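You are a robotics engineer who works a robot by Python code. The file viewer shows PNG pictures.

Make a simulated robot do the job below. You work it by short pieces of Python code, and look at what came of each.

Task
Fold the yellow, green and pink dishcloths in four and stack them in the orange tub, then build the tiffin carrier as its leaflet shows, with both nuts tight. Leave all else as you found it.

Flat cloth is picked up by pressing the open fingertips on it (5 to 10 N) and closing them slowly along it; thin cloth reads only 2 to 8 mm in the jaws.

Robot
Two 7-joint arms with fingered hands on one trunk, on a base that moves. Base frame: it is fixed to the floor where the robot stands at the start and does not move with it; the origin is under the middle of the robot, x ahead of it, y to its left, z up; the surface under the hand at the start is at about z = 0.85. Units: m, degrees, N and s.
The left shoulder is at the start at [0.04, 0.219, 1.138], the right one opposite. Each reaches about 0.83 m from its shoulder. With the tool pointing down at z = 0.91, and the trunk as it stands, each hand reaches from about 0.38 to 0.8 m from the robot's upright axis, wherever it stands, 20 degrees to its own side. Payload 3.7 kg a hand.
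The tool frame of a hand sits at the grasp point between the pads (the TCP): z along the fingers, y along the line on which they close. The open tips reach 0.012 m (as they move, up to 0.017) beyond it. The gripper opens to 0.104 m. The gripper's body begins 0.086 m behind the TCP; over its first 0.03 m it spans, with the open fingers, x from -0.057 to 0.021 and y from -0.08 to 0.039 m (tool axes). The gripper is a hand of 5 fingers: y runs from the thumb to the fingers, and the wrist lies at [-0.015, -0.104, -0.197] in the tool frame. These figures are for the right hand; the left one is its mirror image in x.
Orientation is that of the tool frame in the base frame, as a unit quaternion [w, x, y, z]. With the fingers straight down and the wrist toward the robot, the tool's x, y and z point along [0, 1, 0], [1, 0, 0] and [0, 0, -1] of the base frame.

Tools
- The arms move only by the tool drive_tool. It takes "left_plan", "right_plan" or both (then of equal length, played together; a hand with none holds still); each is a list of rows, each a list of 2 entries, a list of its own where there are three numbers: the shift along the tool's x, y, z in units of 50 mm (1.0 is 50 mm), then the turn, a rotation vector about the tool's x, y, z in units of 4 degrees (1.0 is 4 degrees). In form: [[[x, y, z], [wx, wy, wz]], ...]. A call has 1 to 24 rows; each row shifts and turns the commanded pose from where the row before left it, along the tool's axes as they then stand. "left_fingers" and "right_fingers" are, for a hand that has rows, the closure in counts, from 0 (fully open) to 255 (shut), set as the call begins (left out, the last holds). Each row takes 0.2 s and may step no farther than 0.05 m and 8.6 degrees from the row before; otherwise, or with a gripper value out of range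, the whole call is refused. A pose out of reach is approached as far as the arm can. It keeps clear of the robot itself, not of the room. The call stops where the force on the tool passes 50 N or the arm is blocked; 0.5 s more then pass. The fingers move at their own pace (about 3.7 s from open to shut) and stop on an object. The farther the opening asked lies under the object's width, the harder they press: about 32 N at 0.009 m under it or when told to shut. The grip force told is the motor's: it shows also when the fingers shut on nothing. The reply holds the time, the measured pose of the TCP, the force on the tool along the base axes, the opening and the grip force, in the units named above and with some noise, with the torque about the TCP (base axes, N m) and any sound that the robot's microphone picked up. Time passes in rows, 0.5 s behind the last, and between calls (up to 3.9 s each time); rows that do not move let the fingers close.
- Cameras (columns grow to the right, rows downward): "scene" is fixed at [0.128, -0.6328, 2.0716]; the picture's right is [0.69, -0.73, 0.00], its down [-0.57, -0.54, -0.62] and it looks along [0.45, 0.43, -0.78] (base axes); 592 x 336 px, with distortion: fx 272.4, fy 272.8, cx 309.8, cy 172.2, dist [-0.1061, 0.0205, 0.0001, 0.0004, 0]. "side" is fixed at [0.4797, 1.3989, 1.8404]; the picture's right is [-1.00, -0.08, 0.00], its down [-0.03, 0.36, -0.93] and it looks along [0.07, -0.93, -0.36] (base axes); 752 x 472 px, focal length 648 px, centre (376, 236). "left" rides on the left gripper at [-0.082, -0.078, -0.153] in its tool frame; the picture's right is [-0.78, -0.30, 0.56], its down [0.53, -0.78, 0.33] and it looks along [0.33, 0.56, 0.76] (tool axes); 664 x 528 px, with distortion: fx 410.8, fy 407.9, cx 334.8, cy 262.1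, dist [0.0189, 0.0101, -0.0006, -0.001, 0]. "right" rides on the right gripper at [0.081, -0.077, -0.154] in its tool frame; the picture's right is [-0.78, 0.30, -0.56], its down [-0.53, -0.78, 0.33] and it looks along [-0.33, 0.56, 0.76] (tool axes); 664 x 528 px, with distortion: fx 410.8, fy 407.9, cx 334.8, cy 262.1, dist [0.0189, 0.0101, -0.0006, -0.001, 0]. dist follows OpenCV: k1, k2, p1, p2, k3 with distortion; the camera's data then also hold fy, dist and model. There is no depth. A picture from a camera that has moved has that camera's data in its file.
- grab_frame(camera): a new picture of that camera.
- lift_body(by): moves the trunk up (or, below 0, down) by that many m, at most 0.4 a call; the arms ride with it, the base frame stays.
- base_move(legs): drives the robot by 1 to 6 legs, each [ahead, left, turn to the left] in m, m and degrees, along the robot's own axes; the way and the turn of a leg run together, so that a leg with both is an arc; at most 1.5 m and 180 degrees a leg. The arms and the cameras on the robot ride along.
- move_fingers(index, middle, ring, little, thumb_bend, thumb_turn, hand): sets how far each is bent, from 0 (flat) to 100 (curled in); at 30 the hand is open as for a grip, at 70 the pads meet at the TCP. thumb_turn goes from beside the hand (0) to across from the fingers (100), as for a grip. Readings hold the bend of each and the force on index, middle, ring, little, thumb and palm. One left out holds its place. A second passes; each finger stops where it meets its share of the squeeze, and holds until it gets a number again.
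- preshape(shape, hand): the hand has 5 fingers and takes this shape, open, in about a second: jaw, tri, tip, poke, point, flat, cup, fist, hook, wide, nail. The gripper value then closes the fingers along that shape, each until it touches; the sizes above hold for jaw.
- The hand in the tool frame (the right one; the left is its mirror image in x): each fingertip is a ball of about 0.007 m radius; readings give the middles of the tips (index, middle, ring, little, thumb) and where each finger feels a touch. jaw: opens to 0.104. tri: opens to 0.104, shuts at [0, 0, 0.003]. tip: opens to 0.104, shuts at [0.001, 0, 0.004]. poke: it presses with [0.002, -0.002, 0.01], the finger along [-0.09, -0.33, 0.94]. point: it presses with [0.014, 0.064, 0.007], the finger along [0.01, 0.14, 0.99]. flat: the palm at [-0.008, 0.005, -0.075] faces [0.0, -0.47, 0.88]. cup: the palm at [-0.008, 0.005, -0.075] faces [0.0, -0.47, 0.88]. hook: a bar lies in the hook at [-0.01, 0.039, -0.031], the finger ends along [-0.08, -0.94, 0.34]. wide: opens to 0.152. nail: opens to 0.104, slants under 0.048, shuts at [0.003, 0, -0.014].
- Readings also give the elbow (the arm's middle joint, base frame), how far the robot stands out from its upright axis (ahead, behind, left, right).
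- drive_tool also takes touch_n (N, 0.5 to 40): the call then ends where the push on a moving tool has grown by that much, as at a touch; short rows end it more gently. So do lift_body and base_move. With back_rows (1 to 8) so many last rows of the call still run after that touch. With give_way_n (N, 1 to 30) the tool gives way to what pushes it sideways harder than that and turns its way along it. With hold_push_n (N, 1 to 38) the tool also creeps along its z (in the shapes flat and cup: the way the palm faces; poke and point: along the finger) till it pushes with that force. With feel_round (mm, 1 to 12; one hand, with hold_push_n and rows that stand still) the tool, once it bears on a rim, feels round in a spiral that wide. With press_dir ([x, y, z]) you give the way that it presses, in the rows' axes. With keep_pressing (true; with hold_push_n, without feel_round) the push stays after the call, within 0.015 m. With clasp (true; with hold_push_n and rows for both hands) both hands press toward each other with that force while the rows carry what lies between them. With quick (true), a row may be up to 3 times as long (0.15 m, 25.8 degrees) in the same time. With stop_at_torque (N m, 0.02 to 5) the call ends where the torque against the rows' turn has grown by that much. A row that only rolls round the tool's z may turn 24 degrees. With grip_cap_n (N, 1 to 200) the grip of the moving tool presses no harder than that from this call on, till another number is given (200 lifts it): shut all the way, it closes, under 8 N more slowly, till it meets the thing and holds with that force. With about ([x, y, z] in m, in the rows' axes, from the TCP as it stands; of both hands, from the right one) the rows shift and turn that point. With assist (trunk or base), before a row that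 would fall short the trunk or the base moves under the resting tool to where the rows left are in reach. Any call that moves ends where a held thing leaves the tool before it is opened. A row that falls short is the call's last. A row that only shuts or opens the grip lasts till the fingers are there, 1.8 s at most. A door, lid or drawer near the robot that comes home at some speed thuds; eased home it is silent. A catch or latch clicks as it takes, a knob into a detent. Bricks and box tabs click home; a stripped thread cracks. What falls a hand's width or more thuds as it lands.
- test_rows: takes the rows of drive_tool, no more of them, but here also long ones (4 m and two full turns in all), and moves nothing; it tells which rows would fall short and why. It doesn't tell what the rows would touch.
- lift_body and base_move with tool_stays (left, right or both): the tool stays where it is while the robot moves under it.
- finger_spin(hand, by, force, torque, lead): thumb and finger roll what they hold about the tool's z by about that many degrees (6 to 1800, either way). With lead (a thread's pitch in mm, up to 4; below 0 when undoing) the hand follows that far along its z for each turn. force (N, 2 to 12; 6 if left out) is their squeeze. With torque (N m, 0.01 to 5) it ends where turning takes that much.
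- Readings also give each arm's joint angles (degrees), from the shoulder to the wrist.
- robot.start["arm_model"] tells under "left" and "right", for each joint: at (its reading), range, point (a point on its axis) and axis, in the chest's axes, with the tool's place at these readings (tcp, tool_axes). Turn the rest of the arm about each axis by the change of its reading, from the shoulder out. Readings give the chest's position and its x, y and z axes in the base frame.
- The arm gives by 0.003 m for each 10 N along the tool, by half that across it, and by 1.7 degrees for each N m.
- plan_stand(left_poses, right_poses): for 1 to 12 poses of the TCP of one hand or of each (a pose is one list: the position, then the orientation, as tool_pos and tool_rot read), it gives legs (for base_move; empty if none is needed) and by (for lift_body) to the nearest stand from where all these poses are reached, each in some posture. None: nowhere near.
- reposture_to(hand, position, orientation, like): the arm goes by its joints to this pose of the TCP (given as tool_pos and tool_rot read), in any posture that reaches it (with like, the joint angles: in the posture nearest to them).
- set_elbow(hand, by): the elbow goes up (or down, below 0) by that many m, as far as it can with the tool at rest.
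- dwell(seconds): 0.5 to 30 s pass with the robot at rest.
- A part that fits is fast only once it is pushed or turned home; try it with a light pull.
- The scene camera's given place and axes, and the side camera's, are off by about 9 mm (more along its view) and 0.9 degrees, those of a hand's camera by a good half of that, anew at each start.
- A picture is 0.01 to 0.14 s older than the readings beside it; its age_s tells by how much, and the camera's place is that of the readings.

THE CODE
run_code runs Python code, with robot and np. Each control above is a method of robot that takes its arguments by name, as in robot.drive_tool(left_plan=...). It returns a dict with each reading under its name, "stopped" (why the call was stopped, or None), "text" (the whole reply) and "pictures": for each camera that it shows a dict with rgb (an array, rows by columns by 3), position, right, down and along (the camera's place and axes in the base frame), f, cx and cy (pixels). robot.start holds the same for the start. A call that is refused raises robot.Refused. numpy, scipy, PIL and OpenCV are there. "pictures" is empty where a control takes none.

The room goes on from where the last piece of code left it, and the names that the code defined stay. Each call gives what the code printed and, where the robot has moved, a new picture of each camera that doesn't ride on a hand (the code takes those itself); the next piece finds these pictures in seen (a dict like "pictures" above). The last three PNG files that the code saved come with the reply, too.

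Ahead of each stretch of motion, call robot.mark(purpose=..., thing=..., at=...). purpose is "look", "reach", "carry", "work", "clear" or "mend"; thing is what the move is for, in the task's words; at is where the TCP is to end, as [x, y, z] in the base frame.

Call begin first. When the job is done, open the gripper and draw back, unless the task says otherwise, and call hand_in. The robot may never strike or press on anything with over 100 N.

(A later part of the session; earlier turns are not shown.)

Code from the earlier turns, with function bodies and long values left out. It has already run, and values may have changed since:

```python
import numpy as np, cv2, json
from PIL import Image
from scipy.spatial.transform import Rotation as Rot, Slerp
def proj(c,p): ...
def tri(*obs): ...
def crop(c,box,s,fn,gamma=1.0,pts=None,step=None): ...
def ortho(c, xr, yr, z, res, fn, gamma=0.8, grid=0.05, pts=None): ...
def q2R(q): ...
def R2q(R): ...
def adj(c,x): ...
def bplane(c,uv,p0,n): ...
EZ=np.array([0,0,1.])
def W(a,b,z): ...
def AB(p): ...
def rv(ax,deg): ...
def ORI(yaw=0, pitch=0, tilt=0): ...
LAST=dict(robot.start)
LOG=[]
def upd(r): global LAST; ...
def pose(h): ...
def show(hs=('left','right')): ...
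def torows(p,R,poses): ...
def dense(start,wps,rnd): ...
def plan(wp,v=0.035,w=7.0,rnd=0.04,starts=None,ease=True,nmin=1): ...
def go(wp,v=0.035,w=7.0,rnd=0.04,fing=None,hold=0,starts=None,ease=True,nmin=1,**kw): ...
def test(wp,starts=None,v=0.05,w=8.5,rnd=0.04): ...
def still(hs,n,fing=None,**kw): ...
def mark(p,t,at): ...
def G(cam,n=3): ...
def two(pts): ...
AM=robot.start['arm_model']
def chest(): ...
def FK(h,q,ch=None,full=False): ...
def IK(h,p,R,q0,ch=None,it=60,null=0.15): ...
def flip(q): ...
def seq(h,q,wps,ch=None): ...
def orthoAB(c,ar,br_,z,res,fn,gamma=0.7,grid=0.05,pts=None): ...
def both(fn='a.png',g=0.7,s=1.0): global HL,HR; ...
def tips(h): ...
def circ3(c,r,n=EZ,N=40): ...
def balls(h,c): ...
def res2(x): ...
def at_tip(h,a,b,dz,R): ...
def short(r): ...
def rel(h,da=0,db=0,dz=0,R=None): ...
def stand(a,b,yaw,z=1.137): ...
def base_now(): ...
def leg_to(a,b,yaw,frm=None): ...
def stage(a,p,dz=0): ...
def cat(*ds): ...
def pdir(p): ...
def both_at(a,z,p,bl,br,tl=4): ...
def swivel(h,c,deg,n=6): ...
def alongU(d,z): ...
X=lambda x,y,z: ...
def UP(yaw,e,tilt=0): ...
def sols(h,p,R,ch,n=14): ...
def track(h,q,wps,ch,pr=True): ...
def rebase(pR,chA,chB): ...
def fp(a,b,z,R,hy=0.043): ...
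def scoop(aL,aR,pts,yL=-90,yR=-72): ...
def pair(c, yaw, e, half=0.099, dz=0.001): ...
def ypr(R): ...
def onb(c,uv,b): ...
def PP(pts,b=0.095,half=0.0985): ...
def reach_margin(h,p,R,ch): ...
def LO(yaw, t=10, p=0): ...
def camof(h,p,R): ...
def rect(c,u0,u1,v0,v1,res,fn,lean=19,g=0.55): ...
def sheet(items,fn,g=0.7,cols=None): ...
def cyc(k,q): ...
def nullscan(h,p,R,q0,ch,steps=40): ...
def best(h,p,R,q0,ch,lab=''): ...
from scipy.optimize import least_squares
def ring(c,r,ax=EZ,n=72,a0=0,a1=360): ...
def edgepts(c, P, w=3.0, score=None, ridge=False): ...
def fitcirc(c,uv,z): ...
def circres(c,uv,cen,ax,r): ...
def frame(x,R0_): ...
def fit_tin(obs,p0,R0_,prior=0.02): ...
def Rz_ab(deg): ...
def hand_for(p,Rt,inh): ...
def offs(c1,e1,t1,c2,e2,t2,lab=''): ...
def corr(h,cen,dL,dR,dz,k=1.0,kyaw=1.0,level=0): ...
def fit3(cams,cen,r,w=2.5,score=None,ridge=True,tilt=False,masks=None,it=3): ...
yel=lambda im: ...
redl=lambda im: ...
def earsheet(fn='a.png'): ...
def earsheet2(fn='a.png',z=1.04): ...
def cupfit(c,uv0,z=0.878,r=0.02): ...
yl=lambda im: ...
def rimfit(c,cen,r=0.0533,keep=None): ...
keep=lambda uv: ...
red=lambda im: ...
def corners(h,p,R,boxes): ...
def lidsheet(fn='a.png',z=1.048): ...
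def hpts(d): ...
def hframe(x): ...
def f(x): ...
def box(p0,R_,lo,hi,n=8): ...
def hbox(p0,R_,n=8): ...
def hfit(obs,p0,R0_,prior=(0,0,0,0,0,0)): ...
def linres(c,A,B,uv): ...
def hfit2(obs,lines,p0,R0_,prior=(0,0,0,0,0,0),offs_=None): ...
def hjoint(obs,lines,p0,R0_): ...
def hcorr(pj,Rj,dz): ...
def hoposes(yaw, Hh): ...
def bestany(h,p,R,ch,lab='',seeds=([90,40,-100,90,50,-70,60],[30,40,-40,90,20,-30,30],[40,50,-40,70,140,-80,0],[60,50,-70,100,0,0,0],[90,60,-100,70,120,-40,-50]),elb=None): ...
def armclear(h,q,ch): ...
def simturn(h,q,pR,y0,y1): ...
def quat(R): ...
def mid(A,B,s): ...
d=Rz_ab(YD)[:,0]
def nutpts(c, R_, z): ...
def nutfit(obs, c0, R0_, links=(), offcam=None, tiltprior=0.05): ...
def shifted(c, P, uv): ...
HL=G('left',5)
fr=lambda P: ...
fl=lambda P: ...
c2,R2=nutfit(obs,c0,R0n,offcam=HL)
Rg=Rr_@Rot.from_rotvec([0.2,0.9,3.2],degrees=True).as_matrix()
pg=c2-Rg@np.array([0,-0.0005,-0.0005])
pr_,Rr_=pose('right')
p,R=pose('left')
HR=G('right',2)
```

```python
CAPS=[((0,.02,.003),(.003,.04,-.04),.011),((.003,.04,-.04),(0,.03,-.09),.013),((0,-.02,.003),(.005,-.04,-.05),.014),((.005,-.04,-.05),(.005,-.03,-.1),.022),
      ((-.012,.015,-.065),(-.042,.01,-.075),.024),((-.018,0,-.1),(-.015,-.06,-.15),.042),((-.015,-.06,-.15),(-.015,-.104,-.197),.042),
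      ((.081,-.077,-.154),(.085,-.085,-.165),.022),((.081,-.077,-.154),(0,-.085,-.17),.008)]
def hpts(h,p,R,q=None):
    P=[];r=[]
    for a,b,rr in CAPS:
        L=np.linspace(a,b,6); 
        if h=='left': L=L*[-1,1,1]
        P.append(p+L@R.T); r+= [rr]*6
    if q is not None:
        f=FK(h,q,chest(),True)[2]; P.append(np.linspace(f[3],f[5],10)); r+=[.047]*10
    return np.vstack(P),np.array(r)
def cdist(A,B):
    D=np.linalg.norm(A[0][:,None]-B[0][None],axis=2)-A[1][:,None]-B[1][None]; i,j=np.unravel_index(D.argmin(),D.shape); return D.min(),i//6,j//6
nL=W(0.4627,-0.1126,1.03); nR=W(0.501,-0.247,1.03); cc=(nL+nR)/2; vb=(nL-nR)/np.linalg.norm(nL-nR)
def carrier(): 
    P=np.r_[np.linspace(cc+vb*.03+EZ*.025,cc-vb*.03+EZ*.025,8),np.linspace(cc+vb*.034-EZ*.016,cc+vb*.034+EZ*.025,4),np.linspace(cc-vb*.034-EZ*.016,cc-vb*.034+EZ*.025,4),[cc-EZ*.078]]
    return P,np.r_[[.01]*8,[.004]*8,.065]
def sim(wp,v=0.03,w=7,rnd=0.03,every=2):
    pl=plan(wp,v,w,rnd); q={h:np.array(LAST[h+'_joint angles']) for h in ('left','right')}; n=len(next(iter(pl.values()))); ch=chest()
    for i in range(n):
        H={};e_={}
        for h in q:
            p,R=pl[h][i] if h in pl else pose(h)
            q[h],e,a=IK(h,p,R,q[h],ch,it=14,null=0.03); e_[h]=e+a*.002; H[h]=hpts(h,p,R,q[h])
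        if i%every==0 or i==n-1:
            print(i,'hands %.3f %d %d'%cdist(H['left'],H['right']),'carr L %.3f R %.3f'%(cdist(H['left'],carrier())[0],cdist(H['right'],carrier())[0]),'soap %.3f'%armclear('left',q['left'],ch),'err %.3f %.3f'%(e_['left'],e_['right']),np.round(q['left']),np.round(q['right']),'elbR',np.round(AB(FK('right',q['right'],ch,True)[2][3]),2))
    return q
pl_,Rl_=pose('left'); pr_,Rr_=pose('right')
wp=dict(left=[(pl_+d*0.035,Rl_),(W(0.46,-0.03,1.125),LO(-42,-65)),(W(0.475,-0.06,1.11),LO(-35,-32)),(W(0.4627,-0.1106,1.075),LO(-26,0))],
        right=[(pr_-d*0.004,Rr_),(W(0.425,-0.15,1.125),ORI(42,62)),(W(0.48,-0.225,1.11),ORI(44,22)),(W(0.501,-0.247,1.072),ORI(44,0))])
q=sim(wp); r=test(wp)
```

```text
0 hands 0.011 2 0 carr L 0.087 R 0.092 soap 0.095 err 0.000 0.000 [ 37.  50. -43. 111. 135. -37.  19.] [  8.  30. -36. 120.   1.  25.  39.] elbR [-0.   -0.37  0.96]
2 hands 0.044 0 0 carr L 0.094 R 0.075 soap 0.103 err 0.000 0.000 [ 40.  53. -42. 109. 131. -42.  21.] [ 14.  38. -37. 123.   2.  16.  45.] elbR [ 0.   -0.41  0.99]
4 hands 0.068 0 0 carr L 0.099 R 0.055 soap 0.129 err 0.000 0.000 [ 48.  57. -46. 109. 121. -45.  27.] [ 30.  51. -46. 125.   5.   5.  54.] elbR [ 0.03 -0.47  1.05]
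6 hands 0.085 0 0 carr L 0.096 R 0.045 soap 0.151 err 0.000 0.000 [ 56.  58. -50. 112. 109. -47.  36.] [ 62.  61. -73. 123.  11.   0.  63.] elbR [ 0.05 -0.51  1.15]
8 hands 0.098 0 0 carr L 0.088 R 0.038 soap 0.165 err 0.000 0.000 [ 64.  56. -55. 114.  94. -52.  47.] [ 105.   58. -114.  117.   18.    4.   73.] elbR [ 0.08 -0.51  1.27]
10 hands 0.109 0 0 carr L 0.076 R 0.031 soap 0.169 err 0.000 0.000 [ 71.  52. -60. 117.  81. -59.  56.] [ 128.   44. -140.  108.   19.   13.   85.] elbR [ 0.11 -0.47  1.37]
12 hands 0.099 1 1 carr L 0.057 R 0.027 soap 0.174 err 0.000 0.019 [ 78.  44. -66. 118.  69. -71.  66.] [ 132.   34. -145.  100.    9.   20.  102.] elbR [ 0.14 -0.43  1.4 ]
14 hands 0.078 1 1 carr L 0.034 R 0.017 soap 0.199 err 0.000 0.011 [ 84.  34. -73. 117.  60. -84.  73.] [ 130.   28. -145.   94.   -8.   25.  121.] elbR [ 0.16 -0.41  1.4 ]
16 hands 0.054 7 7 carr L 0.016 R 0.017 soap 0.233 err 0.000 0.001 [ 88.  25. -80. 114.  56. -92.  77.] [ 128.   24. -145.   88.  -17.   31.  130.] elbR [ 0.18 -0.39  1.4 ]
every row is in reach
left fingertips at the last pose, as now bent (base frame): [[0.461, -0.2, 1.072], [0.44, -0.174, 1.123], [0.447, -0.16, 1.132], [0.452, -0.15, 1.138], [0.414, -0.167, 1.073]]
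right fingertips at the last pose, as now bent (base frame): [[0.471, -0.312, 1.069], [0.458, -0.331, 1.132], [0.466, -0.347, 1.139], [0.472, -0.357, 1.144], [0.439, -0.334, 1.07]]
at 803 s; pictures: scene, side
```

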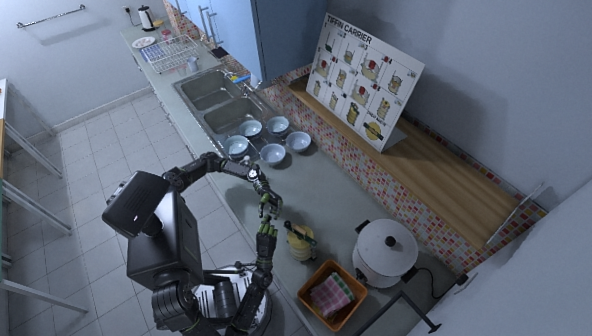

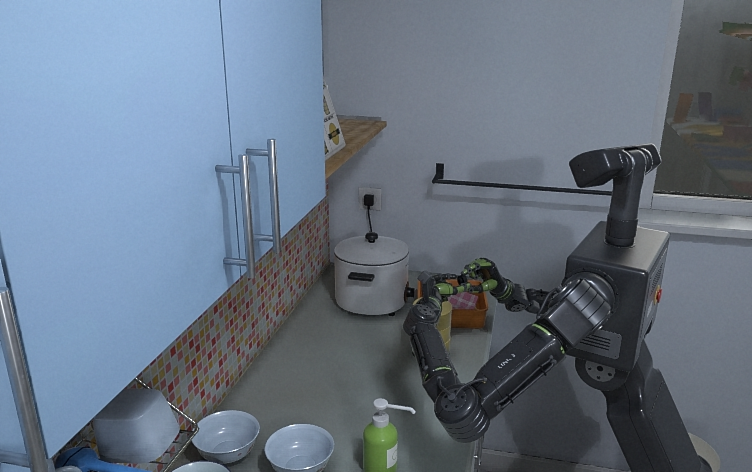

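```python
for r in LOG:
    if r['clock'] in (706.1,712.6,779.5,785.9): print(r['clock'],r['right_joint angles'],np.round(AB(np.array(r['right_elbow'])),3),ypr(q2R(r['right_tool_rot'])), r['left_joint angles'])
print(AM['right']['range']); print(AM['left']['range'])
qR0=[r for r in LOG if r['clock']==712.6][0]['right_joint angles']
for yaw in (16,25,35,45,55,65):
  for z in (1.072,1.03):
    q,e,a=IK('right',W(0.501,-0.247,z),ORI(yaw),qR0,chest(),it=40,null=0.05); print('R',yaw,z,np.round(q),round(e,4),round(a,1),np.round(AB(FK('right',q,chest(),True)[2][3]),2))
for yaw in (0,-15,-25,-40,-55,-70):
  for t in (0,-15,-30):
    q,e,a=IK('left',W(0.4627,-0.1126,1.03),LO(yaw,t),[84,34,-73,117,60,-84,73],chest(),it=40,null=0.05); print('L',yaw,t,np.round(q),round(e,4),round(a,1),np.round(AB(FK('left',q,chest(),True)[2][3]),2),round(armclear('left',q,chest()),3))
```

```text
706.1 [71.0, 21.6, -58.3, 103.3, 62.3, -82.7, 21.2] [ 0.232 -0.392  1.142] (array([ 0.85,  0.53, -0.  ]), array([ 0., -0., -1.])) [56.4, 54.0, -53.0, 89.7, 124.3, -57.7, 7.7]
712.6 [67.6, 23.1, -60.9, 103.7, 59.6, -78.5, 20.5] [ 0.222 -0.396  1.126] (array([ 0.85,  0.53, -0.  ]), array([ 0., -0., -1.])) [56.4, 54.0, -53.0, 89.6, 124.3, -57.7, 7.7]
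779.5 [66.8, 23.5, -61.1, 103.9, 59.3, -78.0, 20.1] [ 0.219 -0.398  1.122] (array([ 0.85,  0.53, -0.  ]), array([-0., -0., -1.])) [56.4, 54.0, -53.0, 89.7, 124.3, -57.7, 7.7]
785.9 [4.8, 34.3, -32.8, 122.4, 0.4, 28.4, 38.5] [-0.026 -0.38   0.964] (array([-0.02,  0.01,  1.  ]), array([0.72, 0.7 , 0.01])) [61.1, 51.3, -72.8, 99.1, 60.2, -51.4, 18.7]
[[-66.0, 170.0], [-23.0, 147.0], [-147.0, 147.0], [2.0, 144.0], [-164.0, 164.0], [-115.0, 115.0], [-172.0, 172.0]]
[[-66.0, 170.0], [-23.0, 147.0], [-147.0, 147.0], [2.0, 144.0], [-164.0, 164.0], [-115.0, 115.0], [-172.0, 172.0]]
R 16 1.072 [ 72.  35. -58.  99.  64. -79.  22.] 0.0 0.0 [ 0.18 -0.45  1.16]
R 16 1.03 [ 67.  36. -59. 100.  60. -75.  21.] 0.0 0.0 [ 0.17 -0.45  1.14]
R 25 1.072 [ 72.  36. -57.  96.  70. -77.  10.] 0.0 0.0 [ 0.18 -0.45  1.16]
R 25 1.03 [ 67.  36. -58.  97.  67. -73.  10.] 0.0 0.0 [ 0.17 -0.45  1.14]
R 35 1.072 [ 72.  35. -56.  92.  77. -76.  -3.] 0.0 0.0 [ 0.18 -0.45  1.16]
R 35 1.03 [ 67.  36. -57.  93.  75. -72.  -4.] 0.0 0.0 [ 0.17 -0.45  1.14]
R 45 1.072 [ 73.  34. -56.  88.  84. -77. -16.] 0.0 0.0 [ 0.19 -0.44  1.16]
R 45 1.03 [ 68.  35. -57.  88.  82. -73. -18.] 0.0 0.0 [ 0.18 -0.44  1.14]
R 55 1.072 [ 74.  32. -56.  83.  90. -80. -29.] 0.0 0.0 [ 0.2  -0.44  1.16]
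R 55 1.03 [ 69.  33. -57.  83.  88. -76. -31.] 0.0 0.0 [ 0.19 -0.44  1.14]
R 65 1.072 [ 75.  30. -56.  77.  95. -84. -41.] 0.0 0.0 [ 0.21 -0.43  1.17]
R 65 1.03 [ 71.  31. -57.  77.  93. -80. -43.] 0.0 0.0 [ 0.2  -0.43  1.15]
L 0 0 [  91.   17.  -91.  109.   55. -101.  107.] 0.0 0.0 [0.44 0.18 1.23] 0.265
L 0 -15 [ 81.  25. -83. 118.  45. -95. 111.] 0.0 0.0 [0.44 0.23 1.19] 0.199
L 0 -30 [ 69.  33. -76. 125.  33. -86. 113.] 0.0 0.0 [0.42 0.28 1.14] 0.135
L -15 0 [ 88.  22. -88. 113.  52. -94.  92.] 0.0 0.0 [0.44 0.21 1.22] 0.238
L -15 -15 [ 78.  31. -80. 119.  46. -85.  94.] 0.0 0.0 [0.43 0.26 1.18] 0.177
L -15 -30 [ 68.  38. -73. 123.  42. -72.  96.] 0.0 0.0 [0.41 0.31 1.14] 0.128
L -25 0 [ 86.  25. -86. 114.  51. -88.  81.] 0.0 0.0 [0.44 0.23 1.21] 0.221
L -25 -15 [ 77.  33. -78. 118.  50. -77.  82.] 0.0 0.0 [0.43 0.28 1.17] 0.167
L -25 -30 [ 68.  41. -71. 119.  50. -63.  82.] 0.0 0.0 [0.41 0.32 1.14] 0.129
L -40 0 [ 83.  29. -82. 115.  53. -79.  64.] 0.0 0.0 [0.44 0.25 1.2 ] 0.199
L -40 -15 [ 75.  36. -75. 114.  58. -68.  62.] 0.0 0.0 [0.43 0.29 1.17] 0.159
L -40 -30 [ 68.  41. -70. 112.  67. -56.  57.] 0.0 0.0 [0.41 0.33 1.14] 0.132
L -55 0 [ 81.  32. -80. 113.  59. -71.  45.] 0.0 0.0 [0.43 0.27 1.19] 0.185
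L -55 -15 [ 75.  37. -74. 109.  71. -62.  39.] 0.0 0.0 [0.42 0.3  1.17] 0.157
L -55 -30 [ 69.  39. -69. 103.  85. -55.  31.] 0.0 0.0 [0.41 0.31 1.14] 0.133
L -70 0 [ 80.  34. -78. 109.  69. -64.  24.] 0.0 0.0 [0.43 0.28 1.19] 0.179
L -70 -15 [ 75.  35. -73. 102.  85. -62.  16.] 0.0 0.0 [0.43 0.29 1.17] 0.158
L -70 -30 [ 69.  35. -67.  93.  99. -63.   7.] 0.0 0.0 [0.42 0.29 1.14] 0.135
at 803 s; pictures: none, as the robot has not moved
```

```python
ch=chest(); q0=np.array(LAST['right_joint angles'])
def runR(wps,null=0.03):
    pl=plan({'right':wps},0.03,6,0.03)['right']; q=q0.copy(); mx=0;we=0; Q=[]
    for p,R in pl:
        q2,e,a=IK('right',p,R,q,ch,it=14,null=null); mx=max(mx,np.abs(q2-q).max()); q=q2; we=max(we,e+a*.002); Q.append(q)
    return q,mx,we,np.array(Q)
for b1 in (-0.12,-0.15):
  for y1 in (15,22,29,36,43):
    for y2 in (25,35):
        wps=[(pr_-d*0.004,Rr_),(W(0.42,b1,1.125),ORI(y1,62)),(W(0.48,-0.215,1.11),ORI(y2,22)),(W(0.501,-0.247,1.072),ORI(44,0))]
        o=[runR(wps,n) for n in (0.0,0.03)]
        print(b1,y1,y2,[(np.round(x[0][[4,5]]),round(x[1]),round(x[2],3)) for x in o])
```

```text
-0.12 15 25 [(array([ 79., -82.]), 10, np.float64(0.0)), (array([ 80., -81.]), 10, np.float64(0.0))]
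-0.12 15 35 [(array([ 83., -77.]), 11, np.float64(0.0)), (array([ 83., -77.]), 11, np.float64(0.0))]
-0.12 22 25 [(array([ 84., -76.]), 10, np.float64(0.0)), (array([ 85., -76.]), 10, np.float64(0.0))]
-0.12 22 35 [(array([ 89., -71.]), 12, np.float64(0.0)), (array([ 89., -71.]), 12, np.float64(0.0))]
-0.12 29 25 [(array([ 90., -70.]), 9, np.float64(0.0)), (array([ 90., -70.]), 9, np.float64(0.0))]
-0.12 29 35 [(array([ 96., -63.]), 13, np.float64(0.0)), (array([ 96., -64.]), 13, np.float64(0.0))]
-0.12 36 25 [(array([ 98., -62.]), 11, np.float64(0.0)), (array([ 97., -62.]), 11, np.float64(0.0))]
-0.12 36 35 [(array([110., -51.]), 15, np.float64(0.0)), (array([107., -54.]), 15, np.float64(0.0))]
-0.12 43 25 [(array([112., -50.]), 15, np.float64(0.0)), (array([109., -52.]), 15, np.float64(0.0))]
-0.12 43 35 [(array([-17.,  31.]), 24, np.float64(0.086)), (array([-17.,  31.]), 24, np.float64(0.085))]
-0.15 15 25 [(array([ 81., -80.]), 10, np.float64(0.0)), (array([ 82., -79.]), 10, np.float64(0.0))]
-0.15 15 35 [(array([ 85., -75.]), 11, np.float64(0.0)), (array([ 85., -75.]), 11, np.float64(0.0))]
-0.15 22 25 [(array([ 86., -74.]), 10, np.float64(0.0)), (array([ 86., -74.]), 10, np.float64(0.0))]
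-0.15 22 35 [(array([ 91., -69.]), 12, np.float64(0.0)), (array([ 91., -69.]), 12, np.float64(0.0))]
-0.15 29 25 [(array([ 92., -68.]), 9, np.float64(0.0)), (array([ 92., -68.]), 9, np.float64(0.0))]
-0.15 29 35 [(array([100., -60.]), 13, np.float64(0.0)), (array([ 99., -61.]), 13, np.float64(0.0))]
-0.15 36 25 [(array([102., -58.]), 13, np.float64(0.0)), (array([101., -59.]), 12, np.float64(0.0))]
-0.15 36 35 [(array([119., -45.]), 18, np.float64(0.0)), (array([114., -48.]), 17, np.float64(0.0))]
-0.15 43 25 [(array([121., -44.]), 23, np.float64(0.0)), (array([115., -48.]), 20, np.float64(0.0))]
-0.15 43 35 [(array([-17.,  31.]), 19, np.float64(0.075)), (array([-17.,  31.]), 20, np.float64(0.074))]
at 803 s; pictures: none, as the robot has not moved
```

```python
wp=dict(left=[(pl_+d*0.035,Rl_),(W(0.46,-0.025,1.125),LO(-42,-65)),(W(0.475,-0.055,1.11),LO(-33,-32)),(W(0.4627,-0.1106,1.072),LO(-18,0))],
        right=[(pr_-d*0.003,Rr_),(W(0.42,-0.14,1.125),ORI(25,62)),(W(0.48,-0.22,1.11),ORI(28,22)),(W(0.501,-0.247,1.070),ORI(46,0))])
q=sim(wp,w=6); r=test(wp)
```

```text
0 hands 0.010 2 0 carr L 0.087 R 0.092 soap 0.095 err 0.000 0.000 [ 37.  50. -43. 111. 135. -37.  19.] [  8.  30. -36. 120.   1.  24.  39.] elbR [-0.   -0.36  0.96]
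2 hands 0.040 0 0 carr L 0.094 R 0.081 soap 0.098 err 0.000 0.000 [ 38.  52. -41. 109. 133. -42.  20.] [  8.  33. -34. 125.   1.  15.  40.] elbR [-0.01 -0.38  0.96]
4 hands 0.056 0 0 carr L 0.100 R 0.068 soap 0.116 err 0.000 0.000 [ 43.  55. -42. 109. 126. -44.  24.] [ 11.  36. -34. 131.   1.  -3.  40.] elbR [-0.   -0.4   0.98]
6 hands 0.071 0 0 carr L 0.102 R 0.057 soap 0.133 err 0.000 0.000 [ 48.  57. -45. 110. 119. -46.  29.] [ 17.  39. -35. 136.   3. -21.  41.] elbR [ 0.01 -0.42  0.99]
8 hands 0.086 0 0 carr L 0.100 R 0.046 soap 0.151 err 0.000 0.000 [ 55.  58. -49. 112. 108. -48.  37.] [ 31.  47. -41. 136.  16. -32.  41.] elbR [ 0.05 -0.46  1.04]
10 hands 0.098 0 0 carr L 0.094 R 0.040 soap 0.163 err 0.000 0.000 [ 62.  57. -53. 115.  95. -52.  47.] [ 49.  52. -50. 130.  36. -37.  37.] elbR [ 0.07 -0.48  1.1 ]
12 hands 0.110 0 0 carr L 0.084 R 0.034 soap 0.168 err 0.000 0.000 [ 68.  54. -57. 117.  83. -58.  56.] [ 63.  52. -57. 122.  56. -44.  26.] elbR [ 0.1  -0.49  1.15]
14 hands 0.113 1 1 carr L 0.071 R 0.027 soap 0.167 err 0.000 0.000 [ 73.  49. -61. 119.  72. -67.  65.] [ 71.  49. -61. 113.  70. -52.  15.] elbR [ 0.12 -0.49  1.17]
16 hands 0.097 1 1 carr L 0.052 R 0.023 soap 0.177 err 0.000 0.000 [ 79.  40. -67. 120.  62. -79.  74.] [ 75.  45. -63. 104.  81. -58.   1.] elbR [ 0.14 -0.48  1.18]
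18 hands 0.073 7 7 carr L 0.032 R 0.016 soap 0.206 err 0.000 0.000 [ 84.  30. -74. 117.  56. -90.  81.] [ 77.  41. -65.  95.  88. -65. -10.] elbR [ 0.17 -0.47  1.18]
20 hands 0.042 7 7 carr L 0.017 R 0.016 soap 0.239 err 0.000 0.000 [ 88.  22. -80. 113.  54. -98.  85.] [ 79.  37. -67.  87.  91. -71. -17.] elbR [ 0.18 -0.45  1.19]
every row is in reach
left fingertips at the last pose, as now bent (base frame): [[0.463, -0.197, 1.068], [0.439, -0.174, 1.119], [0.443, -0.159, 1.128], [0.447, -0.148, 1.134], [0.411, -0.17, 1.069]]
right fingertips at the last pose, as now bent (base frame): [[0.47, -0.311, 1.067], [0.458, -0.331, 1.13], [0.466, -0.346, 1.137], [0.473, -0.357, 1.142], [0.44, -0.334, 1.068]]
at 803 s; pictures: scene, side
```

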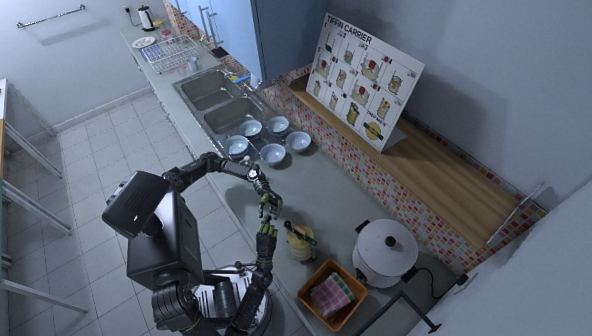

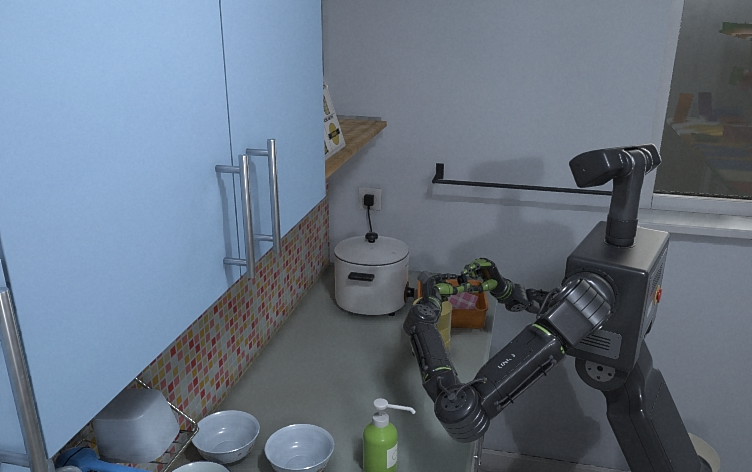

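```python
wp['left'][-1]=(W(0.4627,-0.1086,1.075),LO(-23,0))
mark('carry','second nut',wp['right'][-1][0])
go(wp,v=0.03,w=6,rnd=0.03,hold=1); show(); print(armclear('left',LAST['left_joint angles'],chest()))
both('a.png')
```

```text
t 808.5 stopped: None base [0.0226, 0.0112, -27.5] chest z 1.2294
  left xyz [ 0.4381 -0.1823  1.0746] abz [ 0.4618 -0.1091  1.0746] F [-0.5, 0.3, 0.6] T [0.01, -0.03, -0.02] open 0.0433 grip 0.1 ff [0.0, 0.1, 0.0, 0.0, 0.0, 0.0] 
     q [89.2, 24.7, -80.5, 115.2, 56.1, -94.2, 81.2] elbow [0.473, 0.153, 1.229]
  right xyz [ 0.4553 -0.3238  1.0707] abz [ 0.5016 -0.246   1.0707] F [0.3, 0.2, 0.4] T [-0.04, 0.05, 0.02] open 0.0236 grip 11.9 ff [10.9, 0.0, 0.1, 0.0, 10.8, 0.1] 
     q [78.1, 36.6, -64.6, 88.6, 89.4, -71.8, -16.2] elbow [0.108, -0.4781, 1.184]
0.2392713795688034
at 809 s; pictures: scene, side, a.png
```

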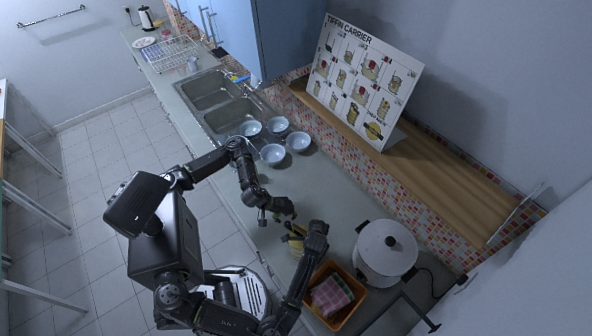

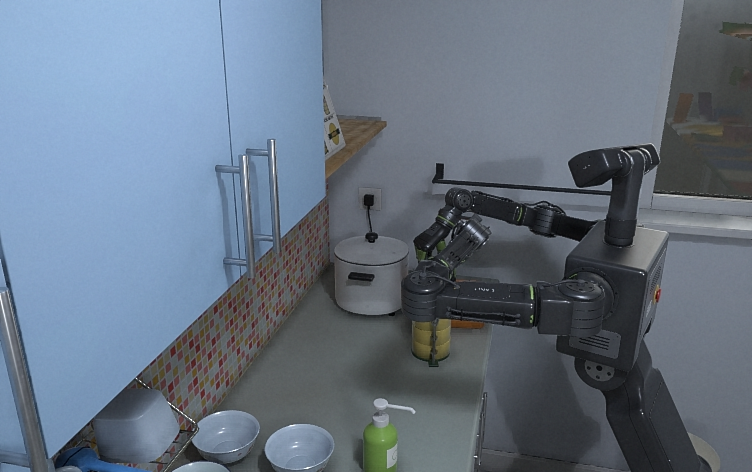

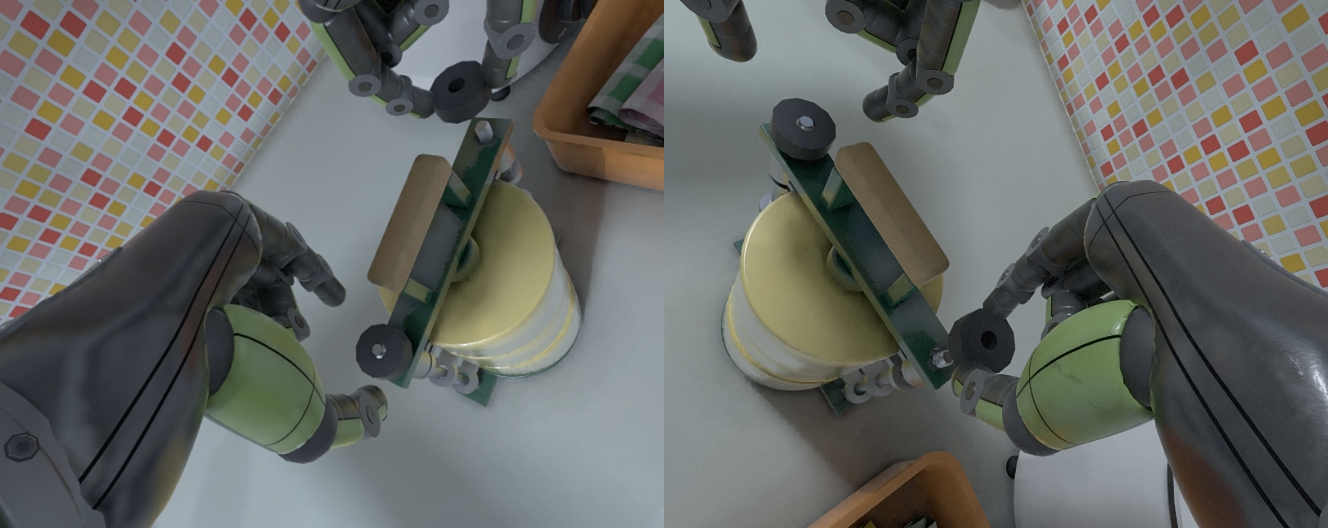

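```python
HR=G('right',6);HL=G('left',6)
sheet([(HR,(305,348),45,9),(HL,(470,105),45,9),(HR,(140,128),45,9),(HL,(384,351),45,9)],'b.png',g=0.55,cols=2)
```

```text
at 809 s; pictures: _x.png, b.png
```

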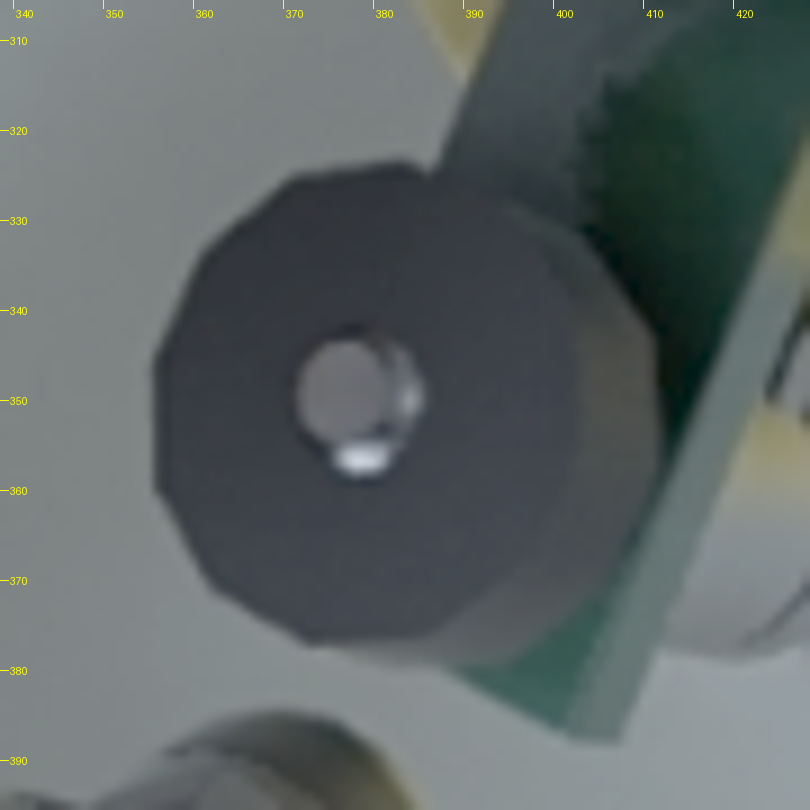

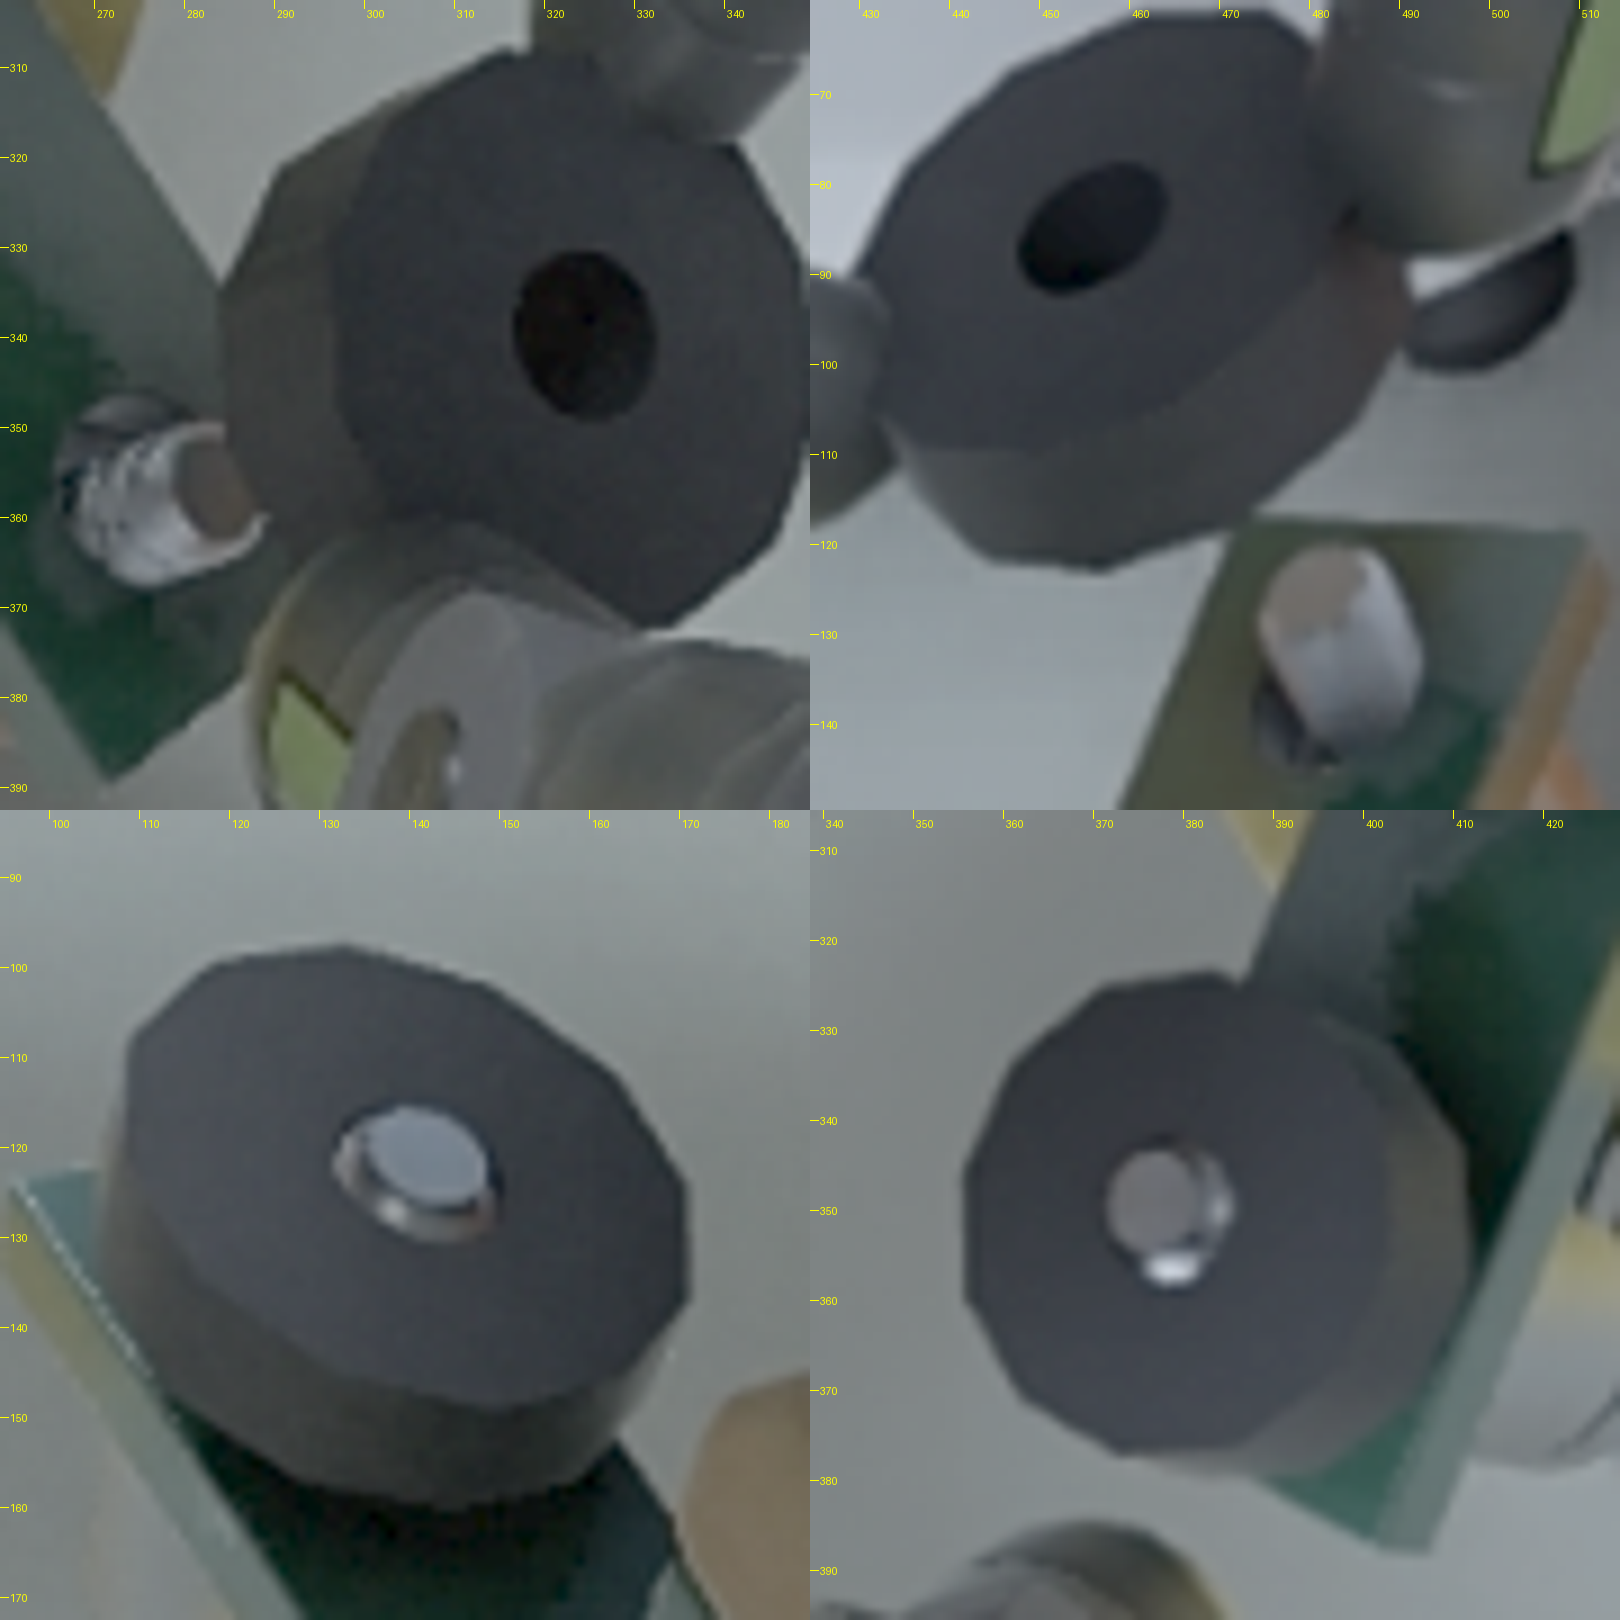

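```python
def px(x0,y0,ox,oy,s=9): return lambda P:np.array([(x0+(x-ox)/s-.5,y0+(y-oy)/s-.5) for x,y in P])
p1=px(260,303,0,0);p2=px(425,60,810,0);p3=px(95,83,0,810);p4=px(339,306,810,810)
pr_,Rr_=pose('right'); pl_,Rl_=pose('left')
def camadj(c,dp,dr):
    o=dict(c); Rm=Rot.from_rotvec(dr).as_matrix(); o['position']=c['position']+dp
    for k in ('right','down','along'): o[k]=Rm@c[k]
    return o
def near(cam,M,uv):
    M=proj(cam,M); o=[]
    for u in uv: e=M-u; o+=list(e[np.linalg.norm(e,axis=1).argmin()])
    return o
def unpack(x):
    return (camadj(HL,x[0:3],x[3:6]), pr_+x[6:9], Rr_@Rot.from_rotvec(x[9:12]).as_matrix(), nL+x[12:15], ORI(np.degrees(x[15])), nR+x[16:19], nL+x[19:22])
def f(x):
    L,cN,RN,c1,R1,tR,tL=unpack(x); o=[]
    o+=list((proj(HR,cN)-p1([(585,337)])).ravel()*2)+list((proj(L,cN)-p2([(1092,228)])).ravel()*2)
    o+=near(HR,nutpts(cN,RN,0),p1([(500,52),(735,148),(778,540),(675,628)]))+near(HR,nutpts(cN,RN,.011),p1([(283,168),(218,295)]))
    o+=near(L,nutpts(cN,RN,0),p2([(1270,12),(1145,17),(1010,72),(905,168),(855,275)]))+near(L,nutpts(cN,RN,.011),p2([(990,563),(1105,572),(1355,422),(1410,315)]))
    o+=list((proj(HR,tR)-p1([(218,488)])).ravel()*1.5)+list((proj(L,tR)-p2([(1315,590)])).ravel()*1.5)
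    o+=list((proj(HR,tL)-p3([(428,1155)])).ravel()*2)+list((proj(L,tL)-p4([(1152,1200)])).ravel()*2)
    o+=near(HR,nutpts(c1,R1,0),p3([(130,1045),(215,965),(345,944),(490,985),(615,1072),(688,1190),(690,1300),(620,1380),(500,1405)]))
    o+=near(L,nutpts(c1,R1,0),p4([(1220,970),(1102,988),(1010,1065),(963,1175),(965,1298),(1020,1398),(1115,1455),(1235,1448)]))
    return np.r_[o,x[0:3]/0.006*.4,x[3:6]/0.015*.4,(tR[2]-tL[2])/0.002*.4,(tL-c1)[:2]/0.0005*.4]
best=None
for y0 in (0,10,20):
    x0=np.zeros(22); x0[15]=np.radians(y0); x0[18]=x0[21]=0.004
    # start from a rough fit of the centres only
    t,_=tri((HR,p3([(428,1155)])[0]),(HL,p4([(1152,1200)])[0])); x0[19:22]=t-nL; x0[12:15]=t-nL-EZ*.003
    def g(y):
        x=x0.copy(); x[0:3]=y[:3]; x[6:9]=y[3:6]; x[16:22]=y[6:12]; L,cN,RN,c1,R1,tR,tL=unpack(x)
        return np.r_[(proj(HR,[cN,tR,tL])-np.r_[p1([(585,337),(218,488)]),p3([(428,1155)])]).ravel(),(proj(L,[cN,tR,tL])-np.r_[p2([(1092,228),(1315,590)]),p4([(1152,1200)])]).ravel(),y[:3]/.01,y[3:6]/.002]
    y=least_squares(g,np.zeros(12),x_scale=.001).x; x0[0:3]=y[:3]; x0[6:9]=y[3:6]; x0[16:22]=y[6:12]; x0[12:15]=x0[19:22]-EZ*.003
    s=least_squares(f,x0,loss='soft_l1',x_scale=[.001]*3+[.01]*3+[.001]*3+[.02]*3+[.001]*3+[.05]+[.001]*6)
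    if best is None or s.cost<best.cost: best=s
L,cN,RN,c1,R1,tR,tL=unpack(best.x); print('rms',np.sqrt(np.mean(best.fun**2)),'cam',np.round(AB(best.x[:3])*1000,1),np.degrees(best.x[3:6]))
print('held nut in tool',np.round((cN-pr_)@Rr_*1000,1),np.degrees(best.x[9:12]),'axis ab',AB(RN[:,2]))
print('cN',AB(cN),'tR',AB(tR),'tL',AB(tL),'c1',AB(c1),'flat yaw',np.degrees(best.x[15]),'dist',np.linalg.norm(tR-tL),'heading',np.degrees(np.arctan2(*AB(tR-tL)[1::-1])))
# first nut as the left hand's own camera frame has it
Rm=Rot.from_rotvec(best.x[3:6]).as_matrix(); toL=lambda P: HL['position']+Rm.T@(P-L['position'])
print('c1 for left',AB(toL(c1)),'tR for left',AB(toL(tR)))
cov=np.linalg.inv(best.jac.T@best.jac)*.16; Jm=np.zeros((3,22)); Jm[:,16:19]=np.eye(3); Jm[:,6:9]=-np.eye(3); print('sd rel mm',np.sqrt(np.diag(Jm@cov@Jm.T))*1000)
```

```text
rms 0.2992751176898897 cam [-5.2 -1.2  0.6] [-0.7116  0.2456 -0.2543]
held nut in tool [ 0.7 -0.9 -0.2] [0.0056 1.15   2.6856] axis ab [-0.0098  0.0149 -0.9998]
cN [ 0.5005 -0.2461  1.0709] tR [ 0.4976 -0.2473  1.0364] tL [ 0.4614 -0.1126  1.0362] c1 [ 0.4614 -0.1124  1.0341] flat yaw 16.39083730230356 dist 0.13945460953205618 heading -74.97392366951479
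c1 for left [ 0.4669 -0.1082  1.0343] tR for left [ 0.5036 -0.2429  1.0349]
sd rel mm [0.3522 0.18   0.5695]
at 809 s; pictures: none, as the robot has not moved
```

```python
nin=(cN-pr_)@Rr_
ax=RN[:,2]; rot=np.cross(ax,-EZ); Rn=Rot.from_rotvec(rot*0.8).as_matrix()@Rr_
tgt=tR+EZ*0.019; pn=tgt-Rn@nin
c1L=toL(c1); RL=LO(-18,0); pL=c1L-EZ*0.002-RL@np.array([0,-0.0007,0])
print(AB(pn),AB(pL))
wp=dict(left=[(pL+EZ*0.02,RL),(pL,RL)],right=[(pn+EZ*0.006,Rn),(pn,Rn)])
nL=(c1+c1L)/2; nR=tR-EZ*.002+(c1L-c1)/2; cc=(nL+nR)/2; vb=(nL-nR)/np.linalg.norm(nL-nR)
sim(wp,v=0.008,w=2,rnd=0.005,every=3)
mark('carry','second nut',pn)
go(wp,v=0.008,w=2,rnd=0.005,hold=1); show()
HR=G('right',6);HL=G('left',6)
print(proj(HR,[tR,tgt,tL]),proj(HL,[toL(tR),toL(tgt),c1L]))
sheet([(HR,(320,342),50,8),(HL,proj(HL,toL(tR+EZ*.008))[0],50,8),(HR,proj(HR,tL)[0],50,8),(HL,proj(HL,c1L)[0],50,8)],'b.png',g=0.55,cols=2)
Image.fromarray(np.hstack([HL['rgb'],HR['rgb']])).save('a.png')
```

```text
[ 0.4987 -0.2471  1.0552] [ 0.4675 -0.1084  1.0323]
0 hands 0.051 7 7 carr L 0.013 R 0.015 soap 0.239 err 0.000 0.000 [ 89.  24. -81. 114.  56. -94.  82.] [ 78.  37. -65.  88.  89. -72. -17.] elbR [ 0.19 -0.45  1.18]
3 hands 0.041 7 7 carr L 0.015 R 0.013 soap 0.237 err 0.000 0.000 [ 88.  24. -85. 114.  53. -94.  87.] [ 77.  37. -65.  89.  88. -71. -17.] elbR [ 0.18 -0.46  1.18]
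6 hands 0.042 7 7 carr L 0.016 R 0.013 soap 0.232 err 0.000 0.000 [ 88.  24. -87. 114.  52. -92.  88.] [ 77.  37. -65.  89.  88. -70. -17.] elbR [ 0.18 -0.46  1.18]
t 810.8 stopped: None base [0.0226, 0.0112, -27.5] chest z 1.2294
  left xyz [ 0.4441 -0.1827  1.0333] abz [ 0.4678 -0.1085  1.0333] F [-0.1, 0.1, 0.6] T [0.04, 0.03, -0.03] open 0.0433 grip 0.2 ff [0.0, 0.1, 0.0, 0.1, 0.0, 0.0] 
     q [84.8, 23.9, -84.0, 114.4, 50.0, -94.3, 86.4] elbow [0.4721, 0.1491, 1.205]
  right xyz [ 0.4523 -0.3249  1.0549] abz [ 0.4989 -0.2475  1.0549] F [0.3, -0.1, 0.4] T [-0.02, 0.04, 0.02] open 0.0236 grip 12.4 ff [11.1, 0.0, 0.0, 0.1, 11.0, 0.1] 
     q [76.5, 37.3, -65.1, 89.8, 88.0, -70.6, -16.3] elbow [0.104, -0.4789, 1.1768]
[[303.1823 346.1712]
 [324.6847 339.021 ]
 [155.7302  96.7847]] [[506.7018 112.1324]
 [498.333   89.3062]
 [343.6674 341.4093]]
at 811 s; pictures: scene, side, _x.png, b.png, a.png
```

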